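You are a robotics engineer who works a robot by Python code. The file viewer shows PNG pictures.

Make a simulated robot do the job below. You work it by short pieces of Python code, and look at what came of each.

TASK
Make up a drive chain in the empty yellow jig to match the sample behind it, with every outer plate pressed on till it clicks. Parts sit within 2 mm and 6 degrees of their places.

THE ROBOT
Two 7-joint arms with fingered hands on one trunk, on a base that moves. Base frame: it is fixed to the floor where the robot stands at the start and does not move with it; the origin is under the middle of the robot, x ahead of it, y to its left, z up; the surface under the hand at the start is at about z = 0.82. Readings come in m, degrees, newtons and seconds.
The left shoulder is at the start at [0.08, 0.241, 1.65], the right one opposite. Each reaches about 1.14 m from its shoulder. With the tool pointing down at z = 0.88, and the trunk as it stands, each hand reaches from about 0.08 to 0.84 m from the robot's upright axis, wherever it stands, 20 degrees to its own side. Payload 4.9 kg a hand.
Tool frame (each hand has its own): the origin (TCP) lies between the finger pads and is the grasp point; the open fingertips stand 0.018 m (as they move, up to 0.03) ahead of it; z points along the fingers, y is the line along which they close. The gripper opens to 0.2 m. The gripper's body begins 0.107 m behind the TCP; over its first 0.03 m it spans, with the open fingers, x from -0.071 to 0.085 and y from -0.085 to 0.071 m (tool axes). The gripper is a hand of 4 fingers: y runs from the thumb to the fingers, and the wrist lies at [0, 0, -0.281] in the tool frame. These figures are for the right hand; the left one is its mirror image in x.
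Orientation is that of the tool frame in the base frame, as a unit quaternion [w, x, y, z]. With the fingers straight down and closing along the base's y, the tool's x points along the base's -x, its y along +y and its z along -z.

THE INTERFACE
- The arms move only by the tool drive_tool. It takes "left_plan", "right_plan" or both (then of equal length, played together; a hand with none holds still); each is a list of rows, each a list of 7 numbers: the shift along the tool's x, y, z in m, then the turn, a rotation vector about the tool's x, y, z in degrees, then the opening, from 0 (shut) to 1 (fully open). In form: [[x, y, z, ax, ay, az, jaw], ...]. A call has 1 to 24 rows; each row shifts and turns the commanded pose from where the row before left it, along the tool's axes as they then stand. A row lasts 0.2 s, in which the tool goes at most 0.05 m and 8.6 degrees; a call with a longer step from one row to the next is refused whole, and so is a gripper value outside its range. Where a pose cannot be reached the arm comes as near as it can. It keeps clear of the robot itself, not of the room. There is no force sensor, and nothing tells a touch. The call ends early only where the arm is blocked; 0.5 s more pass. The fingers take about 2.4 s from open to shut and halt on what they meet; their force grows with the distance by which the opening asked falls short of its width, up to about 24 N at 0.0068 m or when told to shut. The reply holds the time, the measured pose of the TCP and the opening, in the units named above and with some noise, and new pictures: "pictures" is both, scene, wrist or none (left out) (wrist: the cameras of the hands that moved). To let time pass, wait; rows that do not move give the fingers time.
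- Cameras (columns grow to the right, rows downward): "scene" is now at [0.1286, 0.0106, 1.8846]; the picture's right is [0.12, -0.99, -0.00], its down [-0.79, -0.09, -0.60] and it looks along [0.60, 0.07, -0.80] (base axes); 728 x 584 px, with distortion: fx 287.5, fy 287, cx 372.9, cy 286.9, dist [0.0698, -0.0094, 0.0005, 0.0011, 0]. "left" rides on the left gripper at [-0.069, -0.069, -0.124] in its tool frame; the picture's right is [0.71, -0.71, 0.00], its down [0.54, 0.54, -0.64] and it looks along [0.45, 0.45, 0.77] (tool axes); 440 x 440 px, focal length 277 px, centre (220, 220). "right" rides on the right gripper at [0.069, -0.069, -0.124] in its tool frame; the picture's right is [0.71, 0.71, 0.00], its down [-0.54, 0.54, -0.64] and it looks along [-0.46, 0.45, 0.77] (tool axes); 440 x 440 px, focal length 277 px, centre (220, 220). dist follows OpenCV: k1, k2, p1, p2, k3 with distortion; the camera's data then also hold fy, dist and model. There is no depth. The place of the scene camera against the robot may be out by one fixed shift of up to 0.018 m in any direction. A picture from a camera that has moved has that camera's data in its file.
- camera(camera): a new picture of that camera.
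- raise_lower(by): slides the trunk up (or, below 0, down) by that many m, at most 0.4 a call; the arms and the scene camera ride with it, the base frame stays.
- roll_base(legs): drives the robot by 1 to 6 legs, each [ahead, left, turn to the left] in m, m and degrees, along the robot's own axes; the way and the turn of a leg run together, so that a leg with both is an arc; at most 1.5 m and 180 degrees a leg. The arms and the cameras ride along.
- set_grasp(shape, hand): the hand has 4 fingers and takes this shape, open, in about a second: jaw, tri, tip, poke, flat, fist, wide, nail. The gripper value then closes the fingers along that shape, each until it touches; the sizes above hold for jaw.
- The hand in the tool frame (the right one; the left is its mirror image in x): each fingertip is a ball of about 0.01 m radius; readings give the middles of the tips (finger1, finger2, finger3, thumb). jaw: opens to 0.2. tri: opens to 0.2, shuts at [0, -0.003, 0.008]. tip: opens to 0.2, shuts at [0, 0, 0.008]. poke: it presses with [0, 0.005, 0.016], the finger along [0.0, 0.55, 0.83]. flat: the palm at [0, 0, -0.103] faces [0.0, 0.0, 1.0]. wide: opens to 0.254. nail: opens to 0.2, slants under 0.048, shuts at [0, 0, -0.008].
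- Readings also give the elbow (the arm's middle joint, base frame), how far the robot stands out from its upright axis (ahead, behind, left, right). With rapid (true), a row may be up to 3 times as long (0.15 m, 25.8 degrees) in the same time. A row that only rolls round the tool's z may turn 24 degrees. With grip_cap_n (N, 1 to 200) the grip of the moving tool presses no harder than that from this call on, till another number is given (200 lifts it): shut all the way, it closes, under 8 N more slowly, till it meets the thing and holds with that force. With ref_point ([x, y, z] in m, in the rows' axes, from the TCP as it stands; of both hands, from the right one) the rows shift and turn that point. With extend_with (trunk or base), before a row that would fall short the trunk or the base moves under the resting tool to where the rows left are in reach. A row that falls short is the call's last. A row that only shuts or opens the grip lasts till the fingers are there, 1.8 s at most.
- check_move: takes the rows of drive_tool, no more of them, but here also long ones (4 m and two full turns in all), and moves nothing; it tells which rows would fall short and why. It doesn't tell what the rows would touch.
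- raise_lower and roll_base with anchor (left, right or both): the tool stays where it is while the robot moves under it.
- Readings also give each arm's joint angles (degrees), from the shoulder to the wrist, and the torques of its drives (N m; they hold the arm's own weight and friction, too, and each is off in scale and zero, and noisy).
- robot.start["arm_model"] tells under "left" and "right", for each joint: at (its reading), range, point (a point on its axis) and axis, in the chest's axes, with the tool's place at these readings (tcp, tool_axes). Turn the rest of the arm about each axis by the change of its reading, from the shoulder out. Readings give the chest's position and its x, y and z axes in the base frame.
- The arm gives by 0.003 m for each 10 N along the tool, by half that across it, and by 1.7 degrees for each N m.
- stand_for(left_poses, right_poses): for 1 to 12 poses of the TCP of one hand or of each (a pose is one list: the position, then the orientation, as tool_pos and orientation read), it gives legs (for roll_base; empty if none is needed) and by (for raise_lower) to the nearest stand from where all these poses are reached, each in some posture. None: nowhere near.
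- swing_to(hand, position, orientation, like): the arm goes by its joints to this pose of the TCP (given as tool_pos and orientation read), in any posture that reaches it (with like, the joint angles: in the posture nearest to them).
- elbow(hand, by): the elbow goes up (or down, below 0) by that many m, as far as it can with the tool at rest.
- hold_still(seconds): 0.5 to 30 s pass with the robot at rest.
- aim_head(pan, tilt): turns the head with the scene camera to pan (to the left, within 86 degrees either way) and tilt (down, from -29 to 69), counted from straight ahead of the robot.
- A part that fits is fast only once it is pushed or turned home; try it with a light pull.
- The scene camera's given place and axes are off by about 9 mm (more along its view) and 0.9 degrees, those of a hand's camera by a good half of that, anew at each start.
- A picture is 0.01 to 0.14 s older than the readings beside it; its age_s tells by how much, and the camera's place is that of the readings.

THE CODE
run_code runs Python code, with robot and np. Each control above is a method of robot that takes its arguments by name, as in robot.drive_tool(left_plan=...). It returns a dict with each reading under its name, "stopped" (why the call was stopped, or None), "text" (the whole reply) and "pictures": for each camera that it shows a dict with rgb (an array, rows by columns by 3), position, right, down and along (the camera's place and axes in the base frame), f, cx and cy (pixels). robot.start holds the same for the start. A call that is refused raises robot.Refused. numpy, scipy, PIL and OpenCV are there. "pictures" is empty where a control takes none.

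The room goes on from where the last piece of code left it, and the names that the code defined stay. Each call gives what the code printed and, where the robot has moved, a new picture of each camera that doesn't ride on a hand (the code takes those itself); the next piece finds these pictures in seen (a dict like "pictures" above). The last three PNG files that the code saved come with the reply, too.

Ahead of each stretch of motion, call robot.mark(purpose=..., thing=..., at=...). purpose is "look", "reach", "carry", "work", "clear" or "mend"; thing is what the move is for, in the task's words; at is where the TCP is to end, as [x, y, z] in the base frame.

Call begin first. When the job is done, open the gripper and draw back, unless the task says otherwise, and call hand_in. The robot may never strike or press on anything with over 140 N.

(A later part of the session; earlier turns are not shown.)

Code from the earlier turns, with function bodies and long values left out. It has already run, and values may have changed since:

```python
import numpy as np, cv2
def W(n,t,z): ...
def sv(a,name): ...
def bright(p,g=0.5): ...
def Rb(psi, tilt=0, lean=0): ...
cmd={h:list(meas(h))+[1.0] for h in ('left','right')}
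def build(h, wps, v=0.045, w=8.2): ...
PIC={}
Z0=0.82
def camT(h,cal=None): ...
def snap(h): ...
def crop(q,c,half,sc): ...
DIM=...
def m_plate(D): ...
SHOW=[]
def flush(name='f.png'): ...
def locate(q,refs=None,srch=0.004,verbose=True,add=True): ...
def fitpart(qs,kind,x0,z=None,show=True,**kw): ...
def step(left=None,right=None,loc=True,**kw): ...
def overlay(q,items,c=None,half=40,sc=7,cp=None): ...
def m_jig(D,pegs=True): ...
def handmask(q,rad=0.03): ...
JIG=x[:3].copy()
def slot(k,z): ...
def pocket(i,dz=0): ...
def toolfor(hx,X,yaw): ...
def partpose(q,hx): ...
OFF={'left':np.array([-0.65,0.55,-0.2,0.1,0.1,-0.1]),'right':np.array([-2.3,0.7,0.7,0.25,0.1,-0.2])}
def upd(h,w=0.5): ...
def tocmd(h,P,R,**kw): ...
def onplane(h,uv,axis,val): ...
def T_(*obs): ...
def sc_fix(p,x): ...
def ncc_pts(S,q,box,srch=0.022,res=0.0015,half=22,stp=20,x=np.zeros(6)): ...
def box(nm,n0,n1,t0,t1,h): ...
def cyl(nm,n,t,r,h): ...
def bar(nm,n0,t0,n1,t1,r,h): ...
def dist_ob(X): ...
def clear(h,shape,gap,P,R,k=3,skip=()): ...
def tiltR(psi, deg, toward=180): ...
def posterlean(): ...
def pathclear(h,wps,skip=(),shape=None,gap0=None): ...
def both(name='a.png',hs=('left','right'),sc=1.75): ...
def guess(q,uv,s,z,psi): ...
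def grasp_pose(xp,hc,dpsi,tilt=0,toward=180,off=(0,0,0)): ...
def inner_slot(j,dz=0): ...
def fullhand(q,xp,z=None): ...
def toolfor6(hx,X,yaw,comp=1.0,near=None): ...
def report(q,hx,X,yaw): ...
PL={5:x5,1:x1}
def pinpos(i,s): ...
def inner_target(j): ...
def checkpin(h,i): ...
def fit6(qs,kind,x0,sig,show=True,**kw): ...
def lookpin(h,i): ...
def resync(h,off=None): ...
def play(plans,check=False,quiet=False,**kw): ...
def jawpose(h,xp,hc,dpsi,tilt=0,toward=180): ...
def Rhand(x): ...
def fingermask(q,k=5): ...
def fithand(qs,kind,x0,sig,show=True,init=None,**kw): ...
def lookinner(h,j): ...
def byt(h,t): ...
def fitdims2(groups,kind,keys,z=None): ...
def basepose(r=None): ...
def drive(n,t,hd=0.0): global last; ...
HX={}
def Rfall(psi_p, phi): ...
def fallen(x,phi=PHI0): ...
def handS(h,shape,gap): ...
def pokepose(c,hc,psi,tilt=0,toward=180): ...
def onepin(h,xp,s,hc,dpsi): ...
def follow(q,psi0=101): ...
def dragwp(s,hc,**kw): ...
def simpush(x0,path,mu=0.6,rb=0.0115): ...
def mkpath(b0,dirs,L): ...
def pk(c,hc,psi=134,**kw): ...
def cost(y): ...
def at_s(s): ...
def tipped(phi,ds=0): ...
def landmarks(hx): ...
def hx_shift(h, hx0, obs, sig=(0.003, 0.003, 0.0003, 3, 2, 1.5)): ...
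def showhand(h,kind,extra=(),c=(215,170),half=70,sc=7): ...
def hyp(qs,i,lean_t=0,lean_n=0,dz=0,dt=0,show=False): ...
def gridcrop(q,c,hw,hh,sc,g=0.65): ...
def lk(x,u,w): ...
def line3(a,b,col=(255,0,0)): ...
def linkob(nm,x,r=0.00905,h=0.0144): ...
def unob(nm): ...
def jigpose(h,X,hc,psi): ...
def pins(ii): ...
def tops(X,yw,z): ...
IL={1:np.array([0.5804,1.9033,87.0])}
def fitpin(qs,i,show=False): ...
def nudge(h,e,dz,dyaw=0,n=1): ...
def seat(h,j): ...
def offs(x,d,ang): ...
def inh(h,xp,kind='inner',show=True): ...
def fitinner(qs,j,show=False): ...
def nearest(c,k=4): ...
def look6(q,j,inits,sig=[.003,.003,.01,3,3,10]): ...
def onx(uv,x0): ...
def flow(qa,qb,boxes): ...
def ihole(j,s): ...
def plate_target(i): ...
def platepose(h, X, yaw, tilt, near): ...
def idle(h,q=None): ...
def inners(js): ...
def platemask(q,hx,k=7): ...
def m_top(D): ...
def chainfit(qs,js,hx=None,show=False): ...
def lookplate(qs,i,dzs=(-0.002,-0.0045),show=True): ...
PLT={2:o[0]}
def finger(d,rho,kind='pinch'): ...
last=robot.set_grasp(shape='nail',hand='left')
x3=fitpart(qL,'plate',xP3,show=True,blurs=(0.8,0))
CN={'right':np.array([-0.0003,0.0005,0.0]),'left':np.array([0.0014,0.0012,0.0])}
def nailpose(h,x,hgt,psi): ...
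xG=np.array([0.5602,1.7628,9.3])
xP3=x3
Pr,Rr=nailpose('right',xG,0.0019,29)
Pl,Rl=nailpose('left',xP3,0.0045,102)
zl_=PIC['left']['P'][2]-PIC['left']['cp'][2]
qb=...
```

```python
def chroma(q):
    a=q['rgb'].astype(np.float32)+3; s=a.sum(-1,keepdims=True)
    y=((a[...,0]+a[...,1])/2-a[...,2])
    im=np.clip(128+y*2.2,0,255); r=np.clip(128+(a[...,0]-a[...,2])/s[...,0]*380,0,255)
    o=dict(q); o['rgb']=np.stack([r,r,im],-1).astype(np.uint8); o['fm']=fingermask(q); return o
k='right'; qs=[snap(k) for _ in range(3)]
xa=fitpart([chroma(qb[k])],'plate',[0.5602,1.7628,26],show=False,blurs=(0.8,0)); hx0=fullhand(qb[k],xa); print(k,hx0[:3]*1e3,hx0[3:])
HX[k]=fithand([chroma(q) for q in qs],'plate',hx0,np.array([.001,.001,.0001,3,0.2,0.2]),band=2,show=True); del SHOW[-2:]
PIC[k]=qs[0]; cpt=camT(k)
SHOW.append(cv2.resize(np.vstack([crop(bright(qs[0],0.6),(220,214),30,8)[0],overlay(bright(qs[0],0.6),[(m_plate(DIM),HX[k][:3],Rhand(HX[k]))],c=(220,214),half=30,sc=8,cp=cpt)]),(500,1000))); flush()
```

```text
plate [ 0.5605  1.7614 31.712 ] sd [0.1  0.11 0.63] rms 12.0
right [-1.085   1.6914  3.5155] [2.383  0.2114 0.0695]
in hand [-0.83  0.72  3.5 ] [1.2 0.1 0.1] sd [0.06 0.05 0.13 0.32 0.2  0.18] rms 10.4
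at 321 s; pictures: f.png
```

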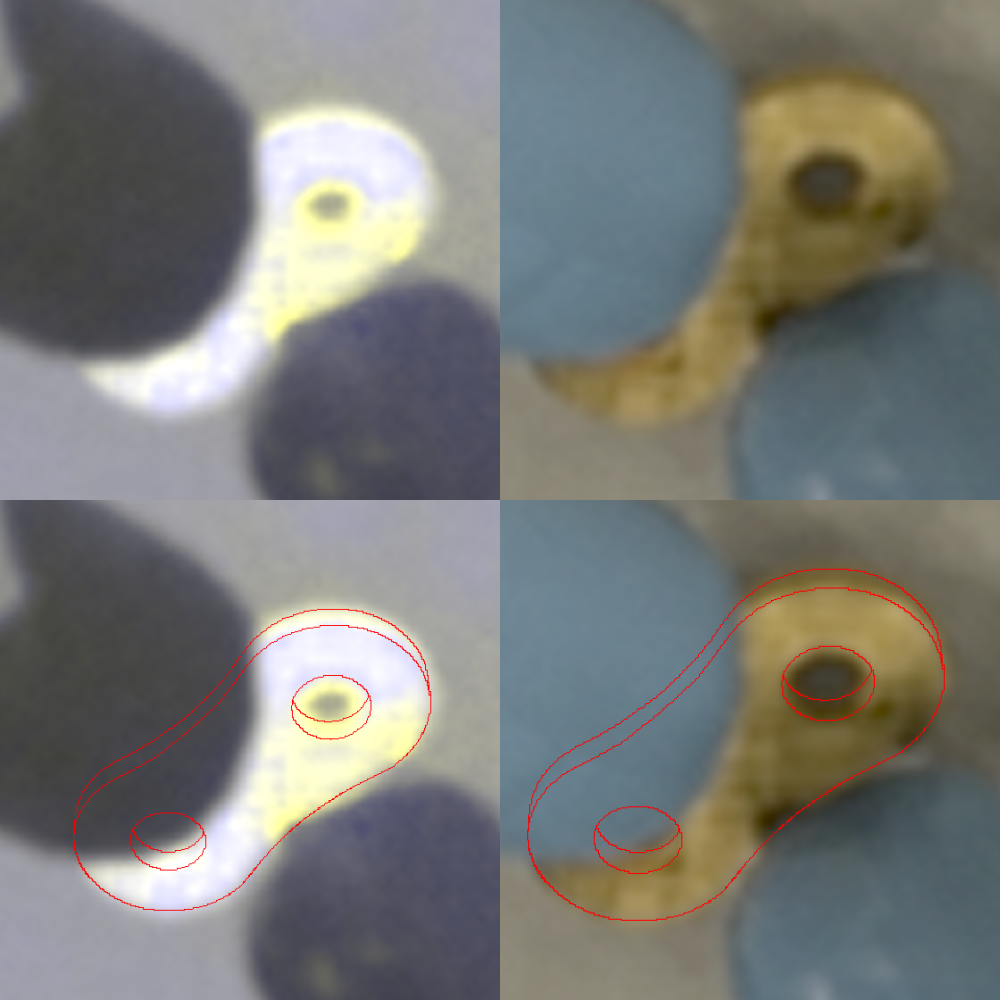

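```python
HX['left']=np.array([0.00115,0.00225,0.00395,-1.2,0,0]); h='right'
IL[1]=np.array([0.5805,1.9035,87.2]); IL[2]=np.array([0.5799,1.9418,89.7]); IL[3]=np.array([0.5794,1.9803,90.6]); IL[4]=np.array([0.5794,2.0180,90.5]); IL[5]=np.array([0.5787,2.0555,91.2])
X,yaw=plate_target(1); print(X,yaw,PL[1])
yaw=92.5
P,R=platepose(h,X,yaw,2.5,Rb(90))
OFF['right']=np.array([-1.3,-1.5,-0.3,-0.45,-0.1,-0.2])
pr=cmd['right'][0]; pl=cmd['left'][0]
WR=[dict(p=pr+[-0.004,0,0.05],v=0.02),tocmd(h,P+[-0.025,-0.03,0.05],Rb(82),v=0.03),tocmd(h,P+[0,0,0.025],R,v=0.02),tocmd(h,P+[0,0,0.008],R,v=0.01),dict(n=1)]
WL=[dict(p=pl+[0,0.004,0.03],v=0.015),dict(p=pl+[-0.005,0.012,0.085],v=0.025),dict(p=[0.60,2.285,0.93],R=Rb(94),v=0.025),dict(n=1)]
print(len(build('left',WL)),len(build('right',WR)))
pathclear('right',WR,shape='nail',gap0=0.008); pathclear('left',WL,gap0=0.008)
robot.mark(purpose='carry',thing='gold outer plate',at=list(W(*P)))
step(WL,WR)
def hovercheck(h,js,gold=False):
    qs=[PIC[h]]+[locate(snap(h),add=False,verbose=False) for _ in range(1)]
    x=fithand([chroma(q) for q in qs] if gold else qs,'plate',HX[h],np.array([.001,.001,.00005,3,0.1,0.1]),band=2,show=False)
    o=chainfit(qs,js,HX[h]); e=report(qs[0],x,X,yaw); idle(h); return x,o,e
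x,o,e=hovercheck(h,[1,2,3],True)
showhand(h,'plate',extra=inners([1,2]),c=(222,210),half=60,sc=8)
```

```text
hole distance 19.22
[0.5804 1.9226 0.8507] 93.33118939791927 [ 0.5803  1.9224 91.3   ]
15 16
right path clearance (6.5, 'chain', 'row', 14, 'of', 16) low 30.6
left path clearance (11.6, 'sample', 'row', 0, 'of', 15) low 25.1
t 324.8 chest z 1.4177
left p [0.5992 2.2882 0.9265] err mm [-0.8  3.2 -3.5] psi 94.6 rot err [0.02 0.62 0.58] gap 0.0081 q [64.6, 80.7, -112.5, 118.7, 70.7, -75.6, 62.7]
    tips [[-0.1401, 0.0001, -0.0079], [0.0004, 0.0151, -0.0088], [0.1384, 0.0006, -0.0063], [-0.0005, -0.0129, -0.0068]]
right p [0.5794 1.9208 0.8635] err mm [-1.6 -4.   0.9] psi 91.0 rot err [-0.28 -0.16 -0.5 ] gap 0.0068 q [39.0, 68.2, -112.1, 113.6, 60.9, -77.4, 80.7]
    tips [[0.1367, 0.0006, -0.0061], [-0.0004, 0.0141, -0.007], [-0.1403, 0.0006, -0.0084], [0.0, -0.0135, -0.0069]]
left located n 350 med 0.19 corr [-0.68  0.43  1.37  0.05 -0.08  0.19] P [0.5993 2.2879 0.9284] P-cmd [-0.74  2.92 -1.55] [0.08 0.56 0.72]
right located n 180 med 0.31 corr [ 0.16  0.69 -0.44  0.17 -0.04  0.05] P [0.5789 1.923  0.8628] P-cmd [-2.12 -1.78  0.22] [-0.15 -0.33 -0.45]
in hand [-0.84  0.41  3.5 ] [0.6 0.1 0.1] sd [0.12 0.09 0.1  0.69 0.1  0.1 ] rms 12.2
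1 vs stored [ 0.04 -0.26  1.86] vs slot [0.12 0.08] 89.1 sd [0.32 0.17 1.61] rms 8.9
2 vs stored [-3.35  2.05  4.64] vs slot [-3.51  2.58] 94.3 sd [0.11 0.08 0.66] rms 8.4
3 vs stored [-0.02  0.03 -0.85] vs slot [-0.32  0.94] 89.8 sd [0.06 0.03 0.31] rms 12.3
part-target mm [-1.12 -0.29  8.52] yaw err -0.84 lean n,t [-0.  -2.6]
  idle tip n 0.5770, from jig middle 79.9, bottom 46.5 over bench
  idle tip n 0.5820, from jig middle -196.9, bottom 35.4 over bench
at 325 s; pictures: scene, a.png
```

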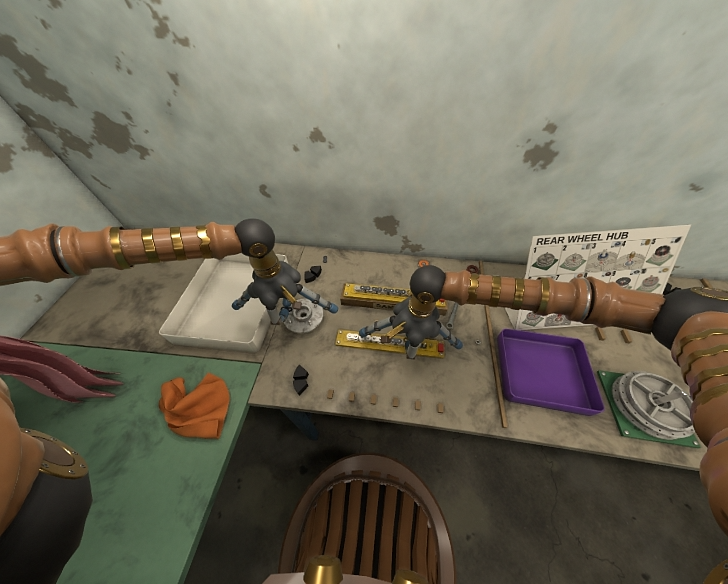

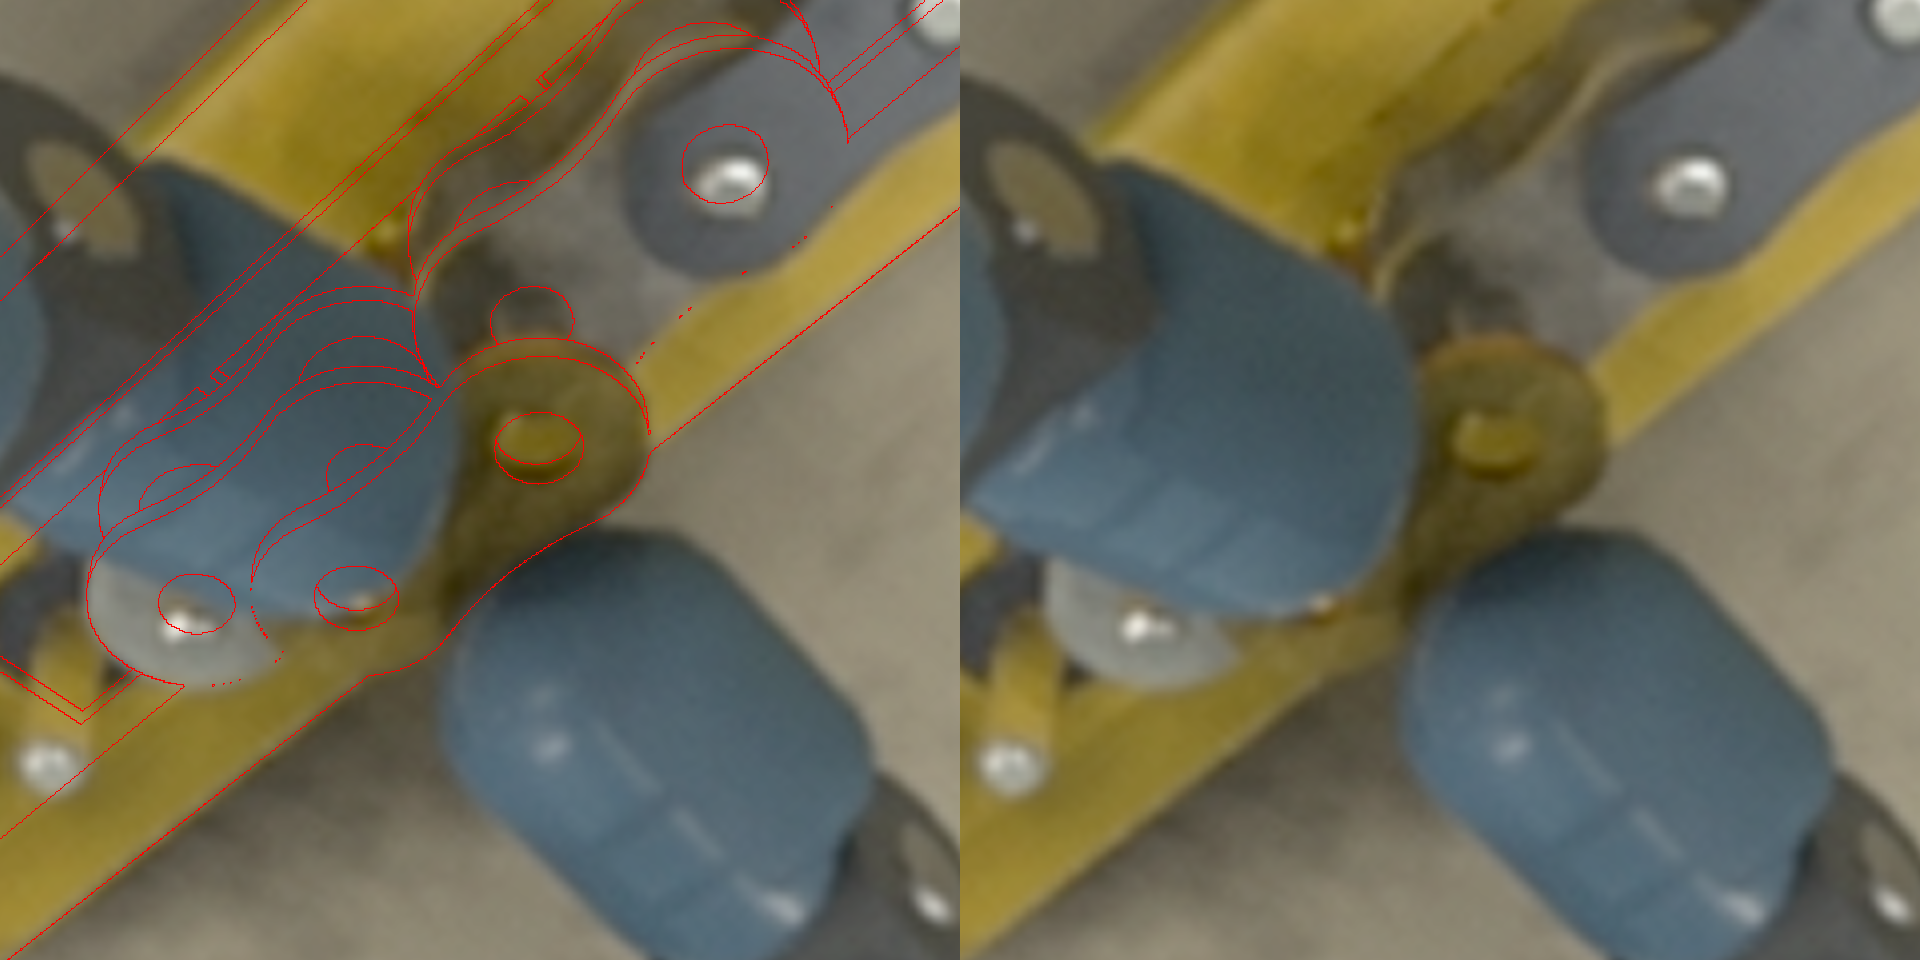

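```python
e=report(PIC[h],HX[h],X,yaw)
step(right=nudge(h,e,-0.007,dyaw=-0.4,n=3))
e=report(PIC[h],HX[h],X,yaw); o=chainfit([PIC[h]],[1,3],HX[h]); idle(h)
showhand(h,'plate',extra=pins([1]),c=(222,210),half=50,sc=9)
```

```text
part-target mm [-0.78 -0.27  8.51] yaw err -0.24 lean n,t [ 0.  -2.6]
t 325.7 chest z 1.4177
right p [0.5793 1.9226 0.8568] err mm [-2.5 -2.4  1.2] psi 91.5 rot err [-0.39 -0.13 -0.39] gap 0.0068 q [38.8, 67.8, -112.5, 112.9, 60.6, -77.0, 79.9]
    tips [[0.1367, 0.0006, -0.0061], [-0.0004, 0.0141, -0.007], [-0.1403, 0.0006, -0.0084], [0.0, -0.0135, -0.0069]]
right located n 192 med 0.36 corr [ 0.41 -0.17 -0.26  0.22  0.03  0.11] P [0.5791 1.9234 0.8563] P-cmd [-2.62 -1.7   0.75] [-0.15 -0.12 -0.29]
part-target mm [-0.54  0.1   2.04] yaw err 0.31 lean n,t [ 0.2 -2.7]
1 vs stored [ 0.27 -0.25  0.17] vs slot [0.35 0.09] 87.4 sd [0.31 0.13 1.74] rms 6.7
3 vs stored [ 0.16  0.07 -0.65] vs slot [-0.14  0.98] 90.0 sd [0.08 0.03 0.4 ] rms 11.1
  idle tip n 0.5759, from jig middle 80.2, bottom 40.1 over bench
  idle tip n 0.5837, from jig middle -196.5, bottom 28.9 over bench
at 326 s; pictures: scene, a.png
```

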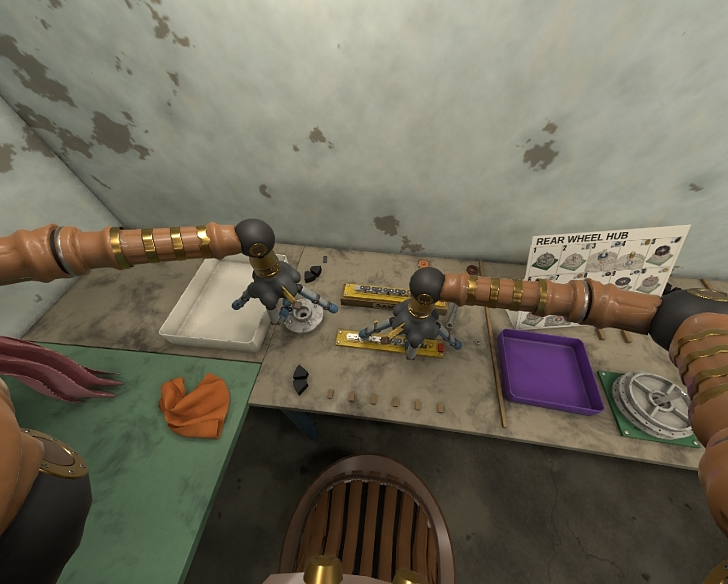

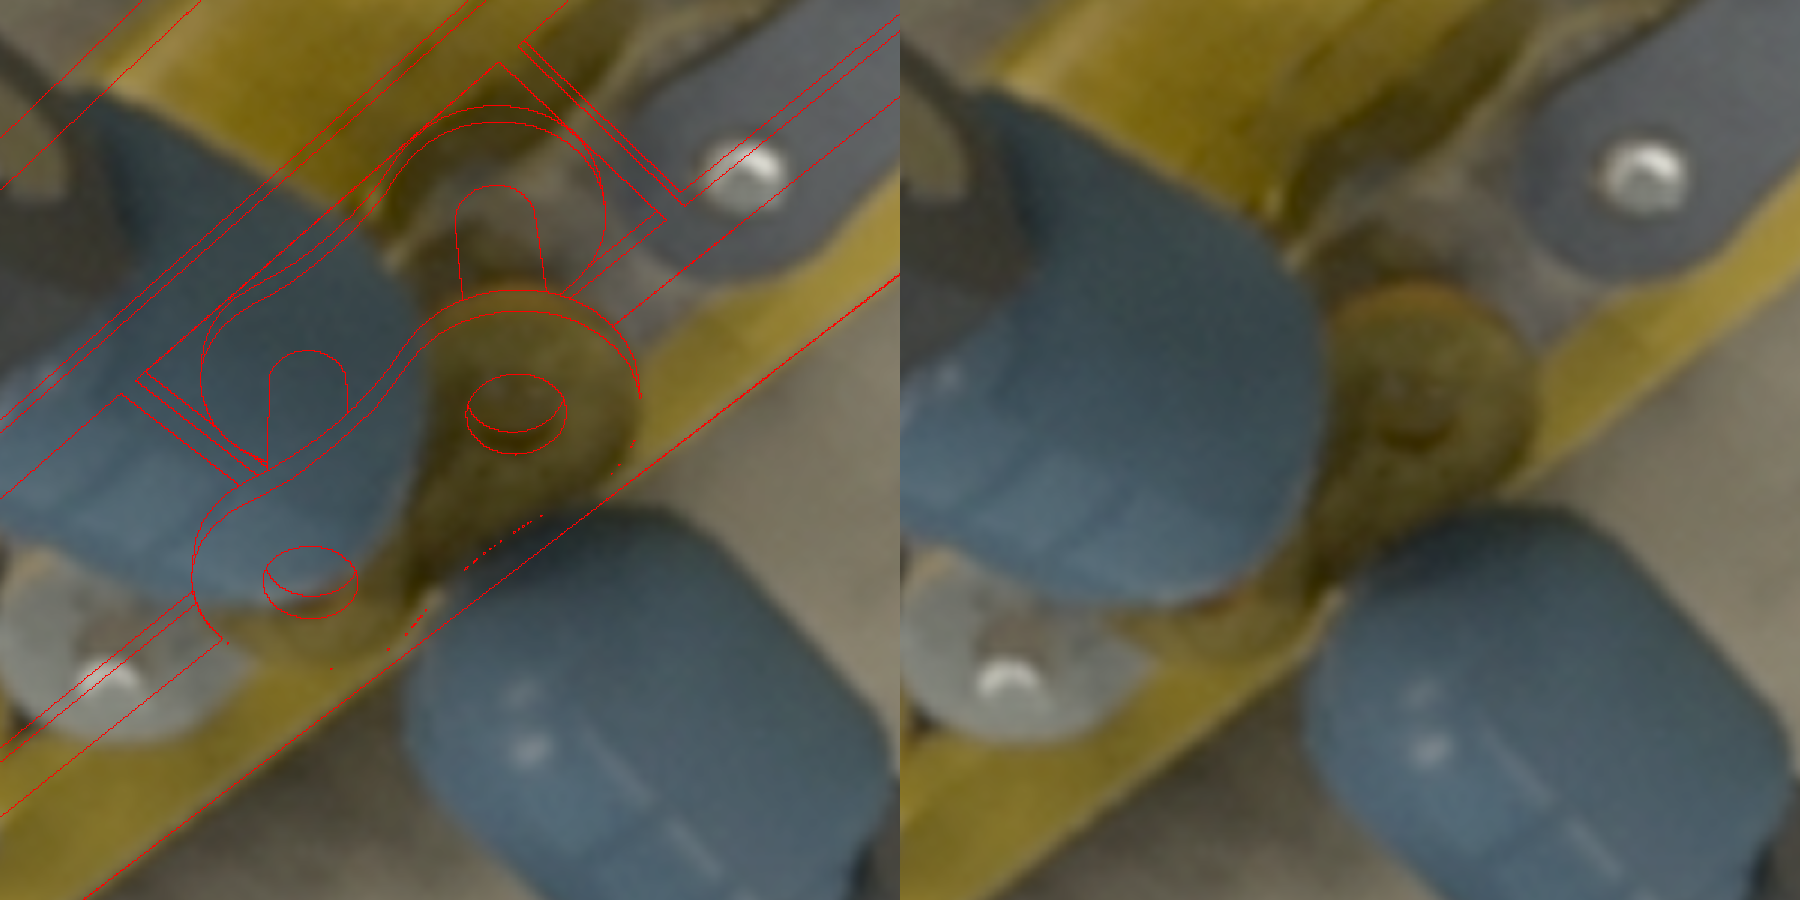

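```python
qh=PIC[h]
step(right=[dict(p=cmd[h][0]+[0.0007,-0.0001,-0.001],n=1),dict(p=cmd[h][0]+[0.0007,-0.0001,-0.0046],n=3),dict(n=1)])
e=report(PIC[h],HX[h],X,yaw)
sv(np.hstack([crop(bright(x_,0.55),(222,210),50,9)[0] for x_ in (qh,PIC[h])]),'a.png')
```

```text
t 326.8 chest z 1.4177
right p [0.581  1.9209 0.8515] err mm [-1.5 -4.1  0.5] psi 91.5 rot err [-0.39 -0.13 -0.39] gap 0.0069 q [38.8, 67.4, -112.8, 112.3, 60.3, -76.6, 79.6]
    tips [[0.1367, 0.0006, -0.0061], [-0.0004, 0.0141, -0.007], [-0.1403, 0.0006, -0.0084], [0.0, -0.0135, -0.0069]]
right located n 223 med 0.34 corr [-0.06  1.17 -0.46  0.19  0.08  0.05] P [0.5801 1.9233 0.8512] P-cmd [-2.31 -1.72  0.25] [-0.19 -0.08 -0.35]
part-target mm [ 0.47 -0.03 -3.05] yaw err 0.25 lean n,t [ 0.3 -2.6]
at 327 s; pictures: scene, a.png
```

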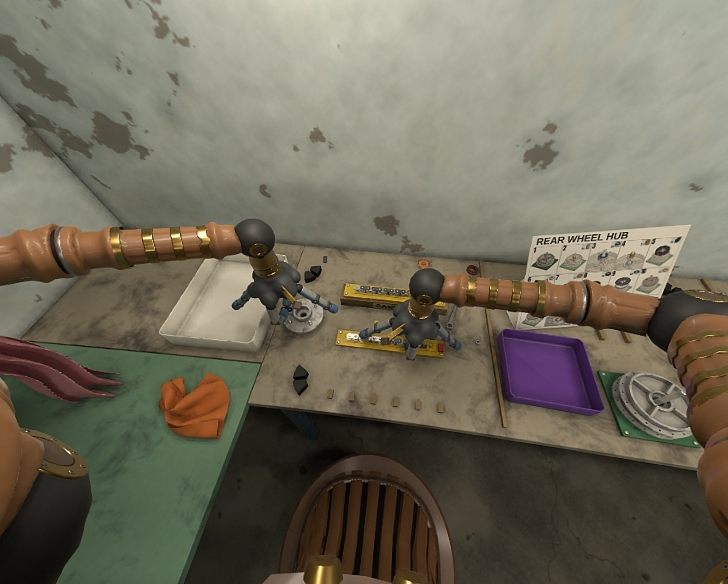

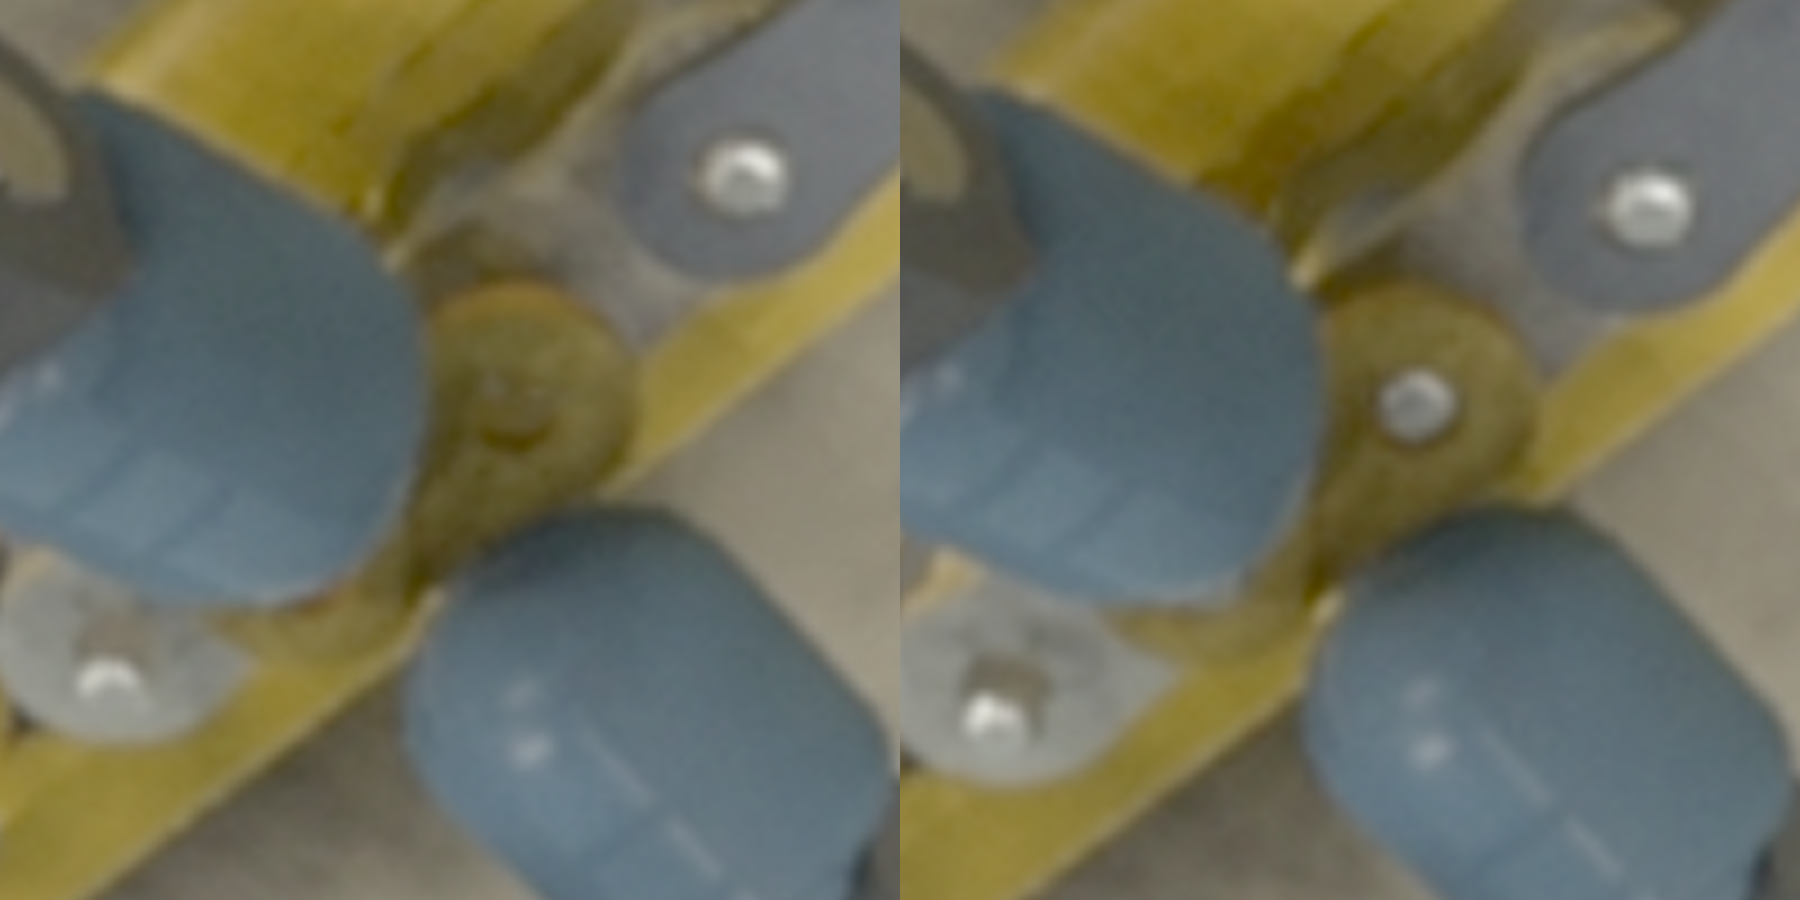

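```python
robot.mark(purpose='clear',thing='gold outer plate',at=list(W(0.55,1.70,1.0)))
step(right=[dict(g=0.13,n=1),dict(n=1)])
o=lookplate([PIC[h]],1,dzs=(-0.004,)); PLT[1]=o[0]; o=lookplate([PIC[h]],2,dzs=(-0.004,))
sv(crop(bright(PIC[h],0.6),(235,200),65,8)[0],'a.png')
```

```text
t 328.2 chest z 1.4177
right p [0.581  1.9208 0.8517] err mm [-1.4 -4.1  0.7] psi 91.5 rot err [-0.33 -0.28 -0.39] gap 0.0267 q [38.8, 67.5, -112.8, 112.3, 60.2, -76.7, 79.7]
    tips [[0.1466, -0.0001, -0.0125], [0.0004, 0.0236, -0.0076], [-0.1444, -0.0004, -0.012], [0.0003, -0.0237, -0.0083]]
right located n 295 med 0.31 corr [-0.1   1.18 -0.52  0.17  0.15  0.05] P [0.5802 1.9233 0.8514] P-cmd [-2.22 -1.71  0.44] [-0.18 -0.1  -0.34]
hole distance 19.22
plate [0.5805 1.9229 0.8477] yaw, lean n,t [92.6 -1.  -4. ] sd [0.26 0.22 0.45 0.63 1.45 0.8 ] rms 8.0
  vs target [ 0.13  0.3  -3.04] underside over inner top 2.66
hole distance 19.39
plate [0.5794 1.961  0.8471] yaw, lean n,t [90.8  0.6 -0.5] sd [0.25 0.11 0.44 0.77 0.95 1.22] rms 9.2
  vs target [-0.33 -0.09 -3.61] underside over inner top 2.09
at 328 s; pictures: scene, a.png
```

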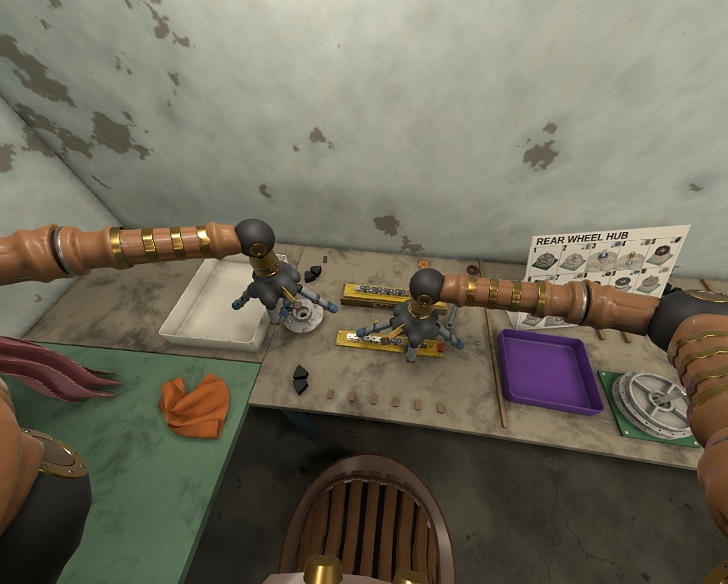

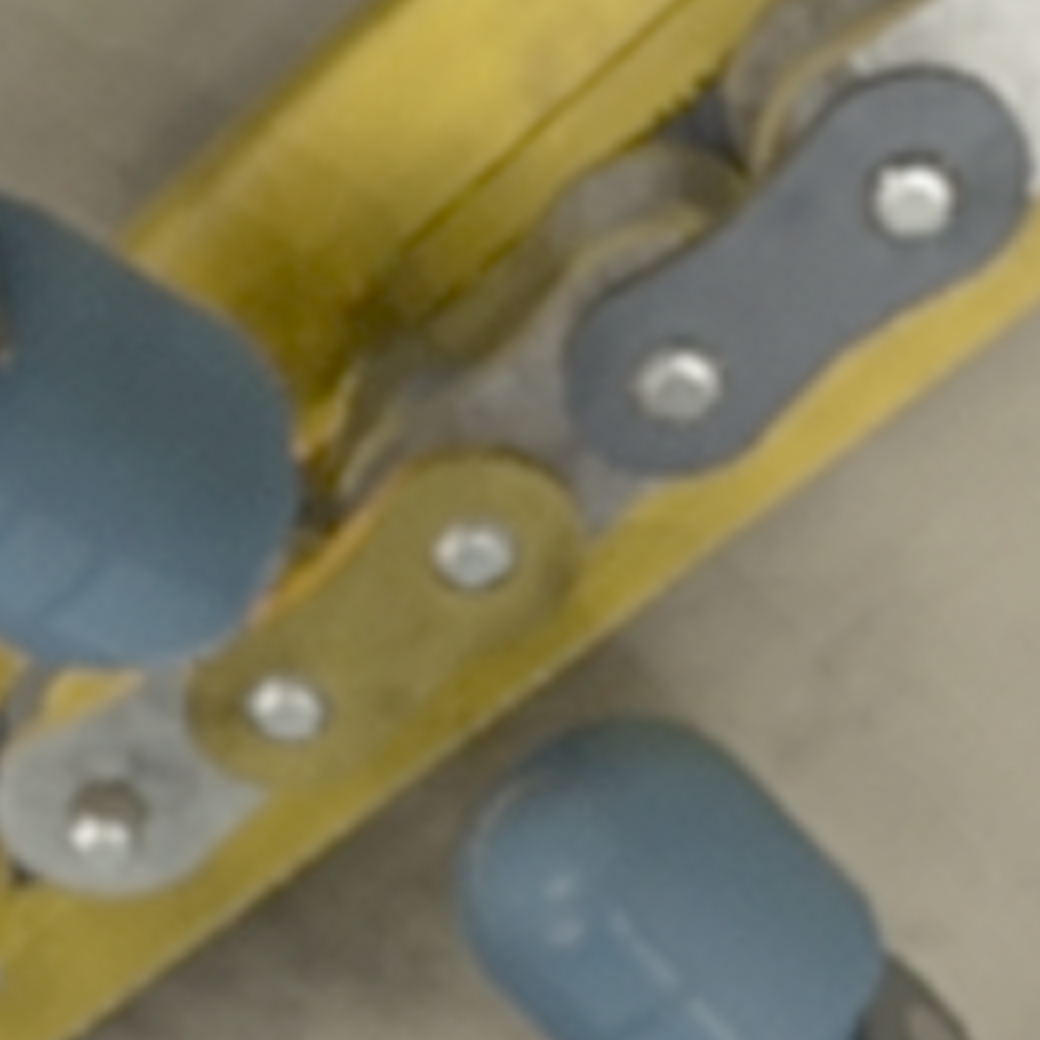

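```python
h='left'
IL[6]=np.r_[inner_slot(6)[:2],JIG[2]]
o=chainfit([PIC['left']],[5,6]) if False else None
X,yaw=plate_target(5); print(X,yaw,PL[5]); yaw=90.0
P,R=platepose(h,X,yaw,-2.5,Rb(90))
OFF['left']=np.array([0.3,2.4,-1.5,0.0,0.5,0.5])
pr=cmd['right'][0]
WR=[dict(p=pr+[0,0,0.03],v=0.02),dict(p=[0.565,1.83,0.94],R=Rb(91)),dict(p=[0.55,1.70,1.02])]
WL=[dict(n=3),tocmd(h,P+[0,0.03,0.045],R,v=0.03),tocmd(h,P+[0,0,0.025],R,v=0.02),tocmd(h,P+[0,0,0.008],R,v=0.01),dict(n=1)]
a=build('left',WL); b=build('right',WR)
print(min(np.linalg.norm(a[min(i,len(a)-1)][0]-b[min(i,len(b)-1)][0]) for i in range(max(len(a),len(b)))))
pathclear('right',WR[1:]); pathclear('left',WL,gap0=0.008)
robot.mark(purpose='carry',thing='outer plate',at=list(W(*P)))
step(WL,WR)
x,o,e=hovercheck(h,[4,5,6])
showhand(h,'plate',extra=inners([5,6]),c=(218,205),half=60,sc=8)
```

```text
hole distance 19.13
[0.5786 2.0746 0.8507] 89.38156498555252 [ 0.579   2.0744 89.0321]
0.36377030117042986
right path clearance (25.6, 'chain', 'row', 0, 'of', 7) low 58.6
left path clearance (7.1, 'chain', 'row', 13, 'of', 15) low 39.6
t 332.2 chest z 1.4189
left p [0.5772 2.0735 0.8632] err mm [ 1.2  2.3 -1. ] psi 91.1 rot err [-0.12  0.57  0.39] gap 0.0082 q [42.9, 68.6, -113.4, 114.8, 60.7, -76.9, 80.1]
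    tips [[-0.1401, 0.0001, -0.0079], [0.0001, 0.0162, -0.0069], [0.1384, 0.0006, -0.0063], [-0.0001, -0.0122, -0.0077]]
right p [0.547  1.6982 1.0218] err mm [-3.  -1.8  1.8] psi 90.6 rot err [-0.3  -0.37 -0.42] gap 0.0268 q [68.1, 85.7, -105.4, 132.9, 75.6, -81.9, 66.1]
    tips [[0.1466, -0.0001, -0.0125], [0.0004, 0.0236, -0.0076], [-0.1468, -0.0003, -0.0132], [0.0003, -0.0237, -0.0083]]
left located n 192 med 0.24 corr [-1.46 -0.54 -0.91  0.14 -0.08 -0.  ] P [0.5762 2.0727 0.8621] P-cmd [ 0.09  1.46 -2.16] [0.04 0.51 0.46]
right located n 685 med 0.13 corr [-0.27  0.61  0.54  0.01  0.1   0.04] P [0.5465 1.6997 1.0221] P-cmd [-3.45 -0.29  2.06] [-0.29 -0.29 -0.37]
in hand [1.15 2.36 3.95] [0.2 0.  0. ] sd [0.05 0.04 0.07 0.25 0.1  0.1 ] rms 10.2
4 vs stored [-0.3  -0.18 -0.91] vs slot [-0.24  0.31] 89.6 sd [0.02 0.03 0.11] rms 13.8
5 vs stored [-0.17  0.01  0.81] vs slot [-0.45 -0.12] 92.0 sd [0.04 0.06 0.27] rms 11.5
6 vs stored [-0.12  0.06 -0.16] vs slot [-0.12  0.06] 90.4 sd [0.24 0.09 1.31] rms 9.2
part-target mm [-0.1  -0.94  7.34] yaw err 1.38 lean n,t [0.  2.5]
  idle tip n 0.5791, from jig middle -46.3, bottom 47.0 over bench
  idle tip n 0.5740, from jig middle 231.8, bottom 33.4 over bench
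at 332 s; pictures: scene, a.png
```

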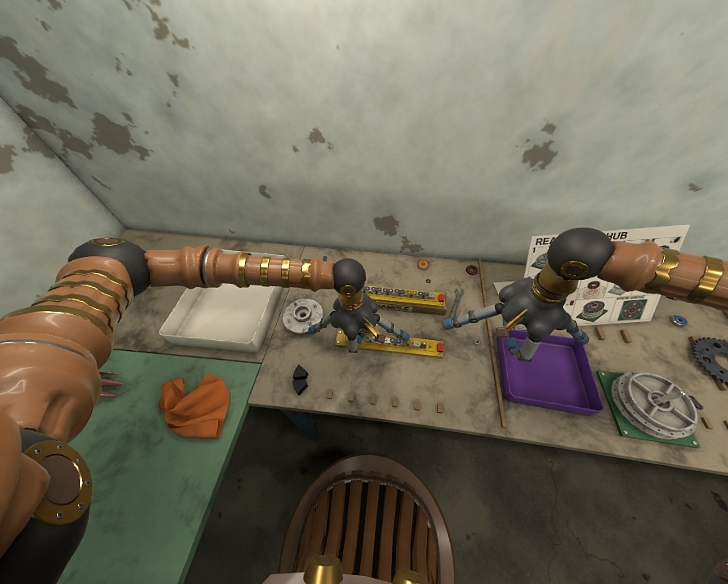

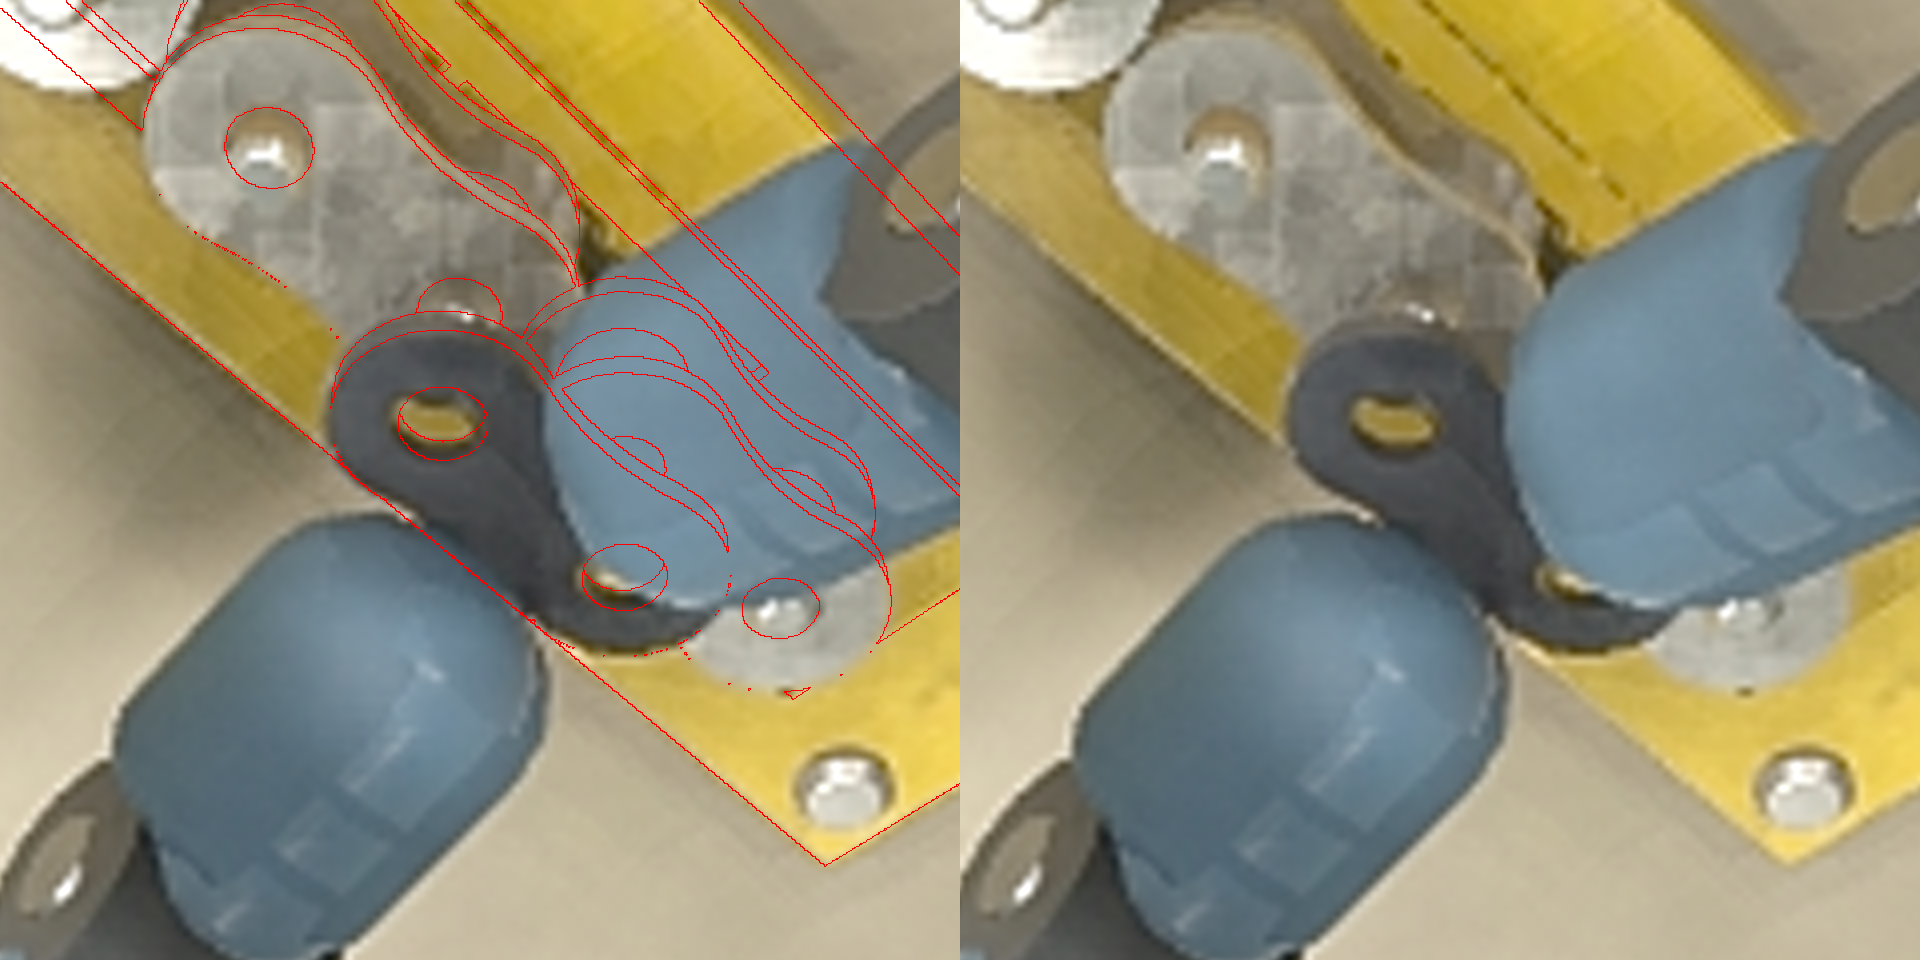

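```python
HX[h]=(HX[h]+x)/2
step(left=nudge(h,e+[0.0001,0,0],-0.0056,dyaw=1.2,n=3))
e=report(PIC[h],HX[h],X,89.3); o=chainfit([PIC[h]],[5,6],HX[h])
showhand(h,'plate',extra=inners([5,6]),c=(218,205),half=50,sc=9)
```

```text
t 333.3 chest z 1.4193
left p [0.5755 2.0741 0.8574] err mm [-0.6  2.  -1.2] psi 90.2 rot err [-0.01  0.76  0.72] gap 0.0091 q [42.5, 68.8, -114.1, 114.2, 60.8, -76.0, 79.2]
    tips [[-0.1401, 0.0001, -0.0079], [-0.0003, 0.0155, -0.0079], [0.1384, 0.0006, -0.0063], [-0.0001, -0.0122, -0.0077]]
left located n 257 med 0.25 corr [-0.65 -0.63  0.01  0.18 -0.09 -0.01] P [0.5757 2.073  0.8571] P-cmd [-0.36  0.9  -1.54] [0.18 0.67 0.69]
part-target mm [-0.6  -0.59  2.36] yaw err 0.41 lean n,t [0.2 2.3]
5 vs stored [-0.1  -0.06  0.75] vs slot [-0.38 -0.19] 92.0 sd [0.06 0.07 0.34] rms 10.8
6 vs stored [-0.12  0.1   0.27] vs slot [-0.12  0.1 ] 90.8 sd [0.28 0.13 1.51] rms 9.7
at 333 s; pictures: scene, a.png
```

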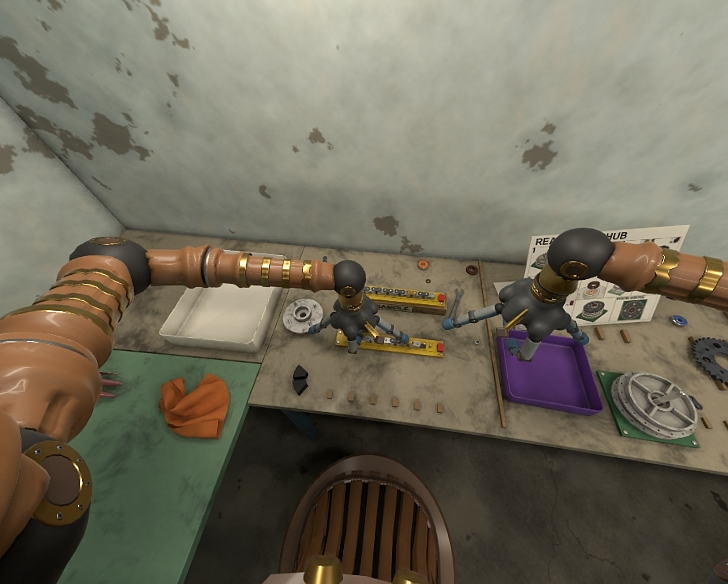

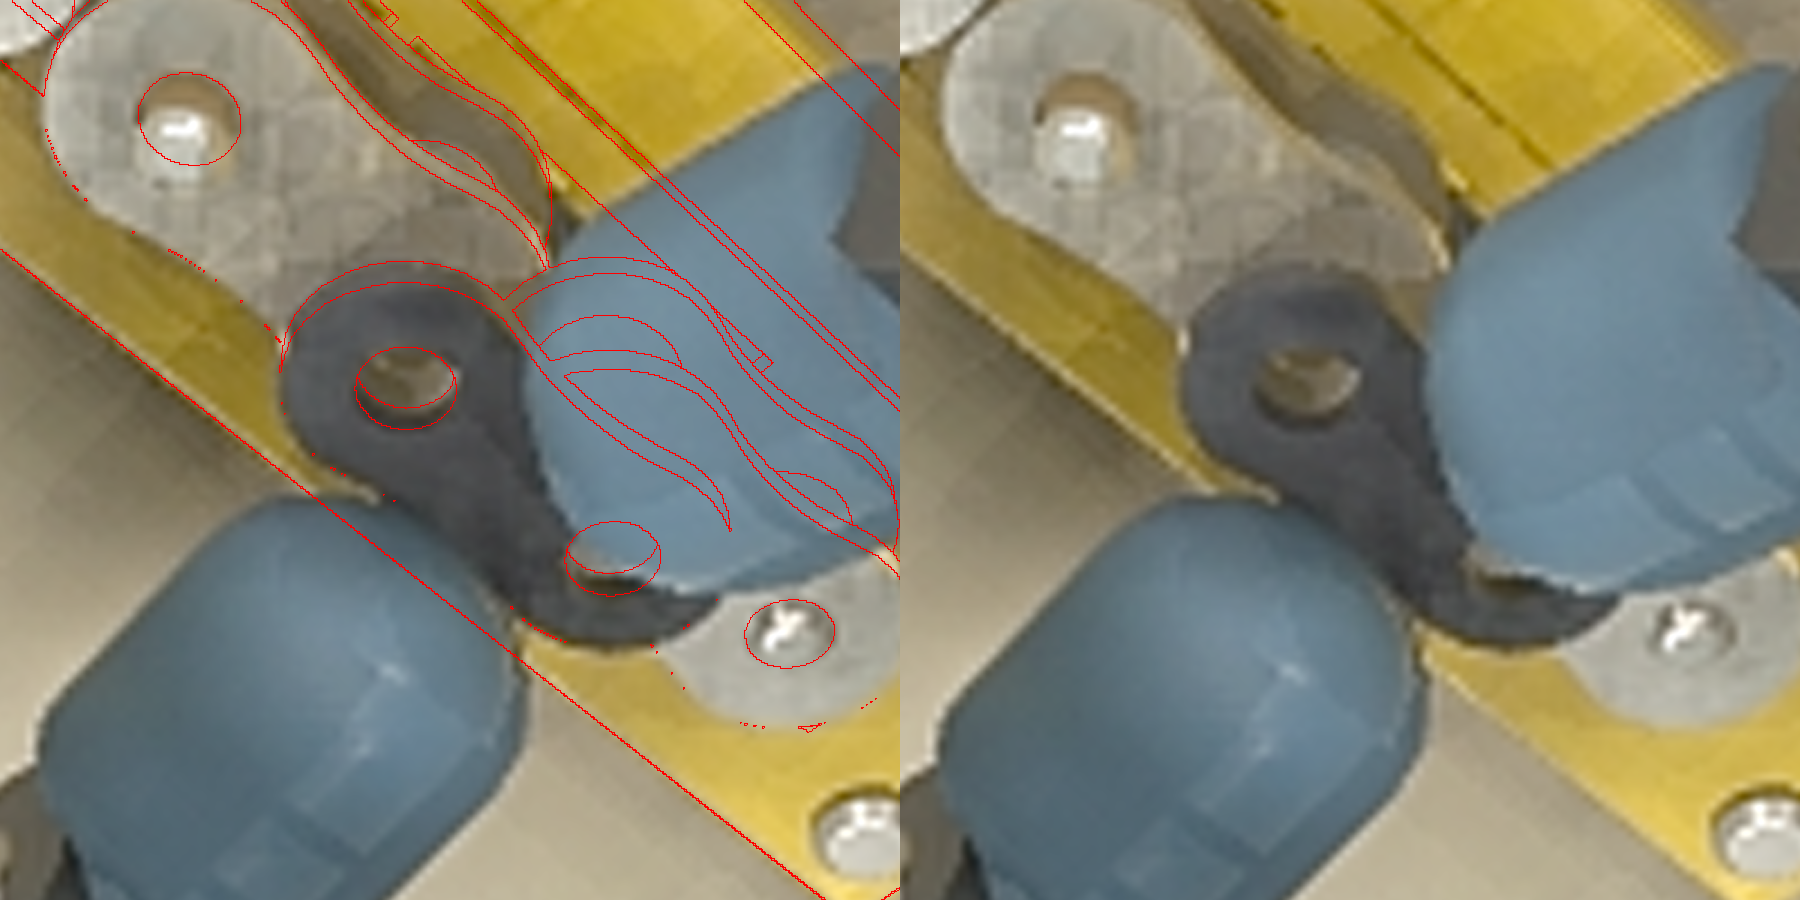

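```python
qh=PIC[h]
step(left=[dict(p=cmd[h][0]+[0.0006,0.0006,-0.001],n=1),dict(p=cmd[h][0]+[0.0006,0.0006,-0.0048],n=3),dict(n=1)])
e=report(PIC[h],HX[h],X,89.3)
sv(np.hstack([crop(bright(x_,0.7),(218,205),50,9)[0] for x_ in (qh,PIC[h])]),'a.png')
```

```text
t 334.6 chest z 1.4193
left p [0.5781 2.0741 0.8514] err mm [ 1.4  1.4 -2.4] psi 90.2 rot err [-0.01  0.76  0.72] gap 0.0095 q [42.5, 68.5, -114.4, 113.6, 60.5, -75.7, 78.9]
    tips [[-0.1401, 0.0001, -0.0079], [-0.0003, 0.0155, -0.0079], [0.1384, 0.0006, -0.0063], [-0.0001, -0.0122, -0.0077]]
left located n 324 med 0.27 corr [-1.39 -0.29  0.12  0.11 -0.09 -0.03] P [0.5766 2.0736 0.8517] P-cmd [-0.04  0.82 -2.15] [0.15 0.64 0.7 ]
part-target mm [ 0.32 -0.07 -3.05] yaw err 0.42 lean n,t [0.2 2.4]
at 335 s; pictures: scene, a.png
```

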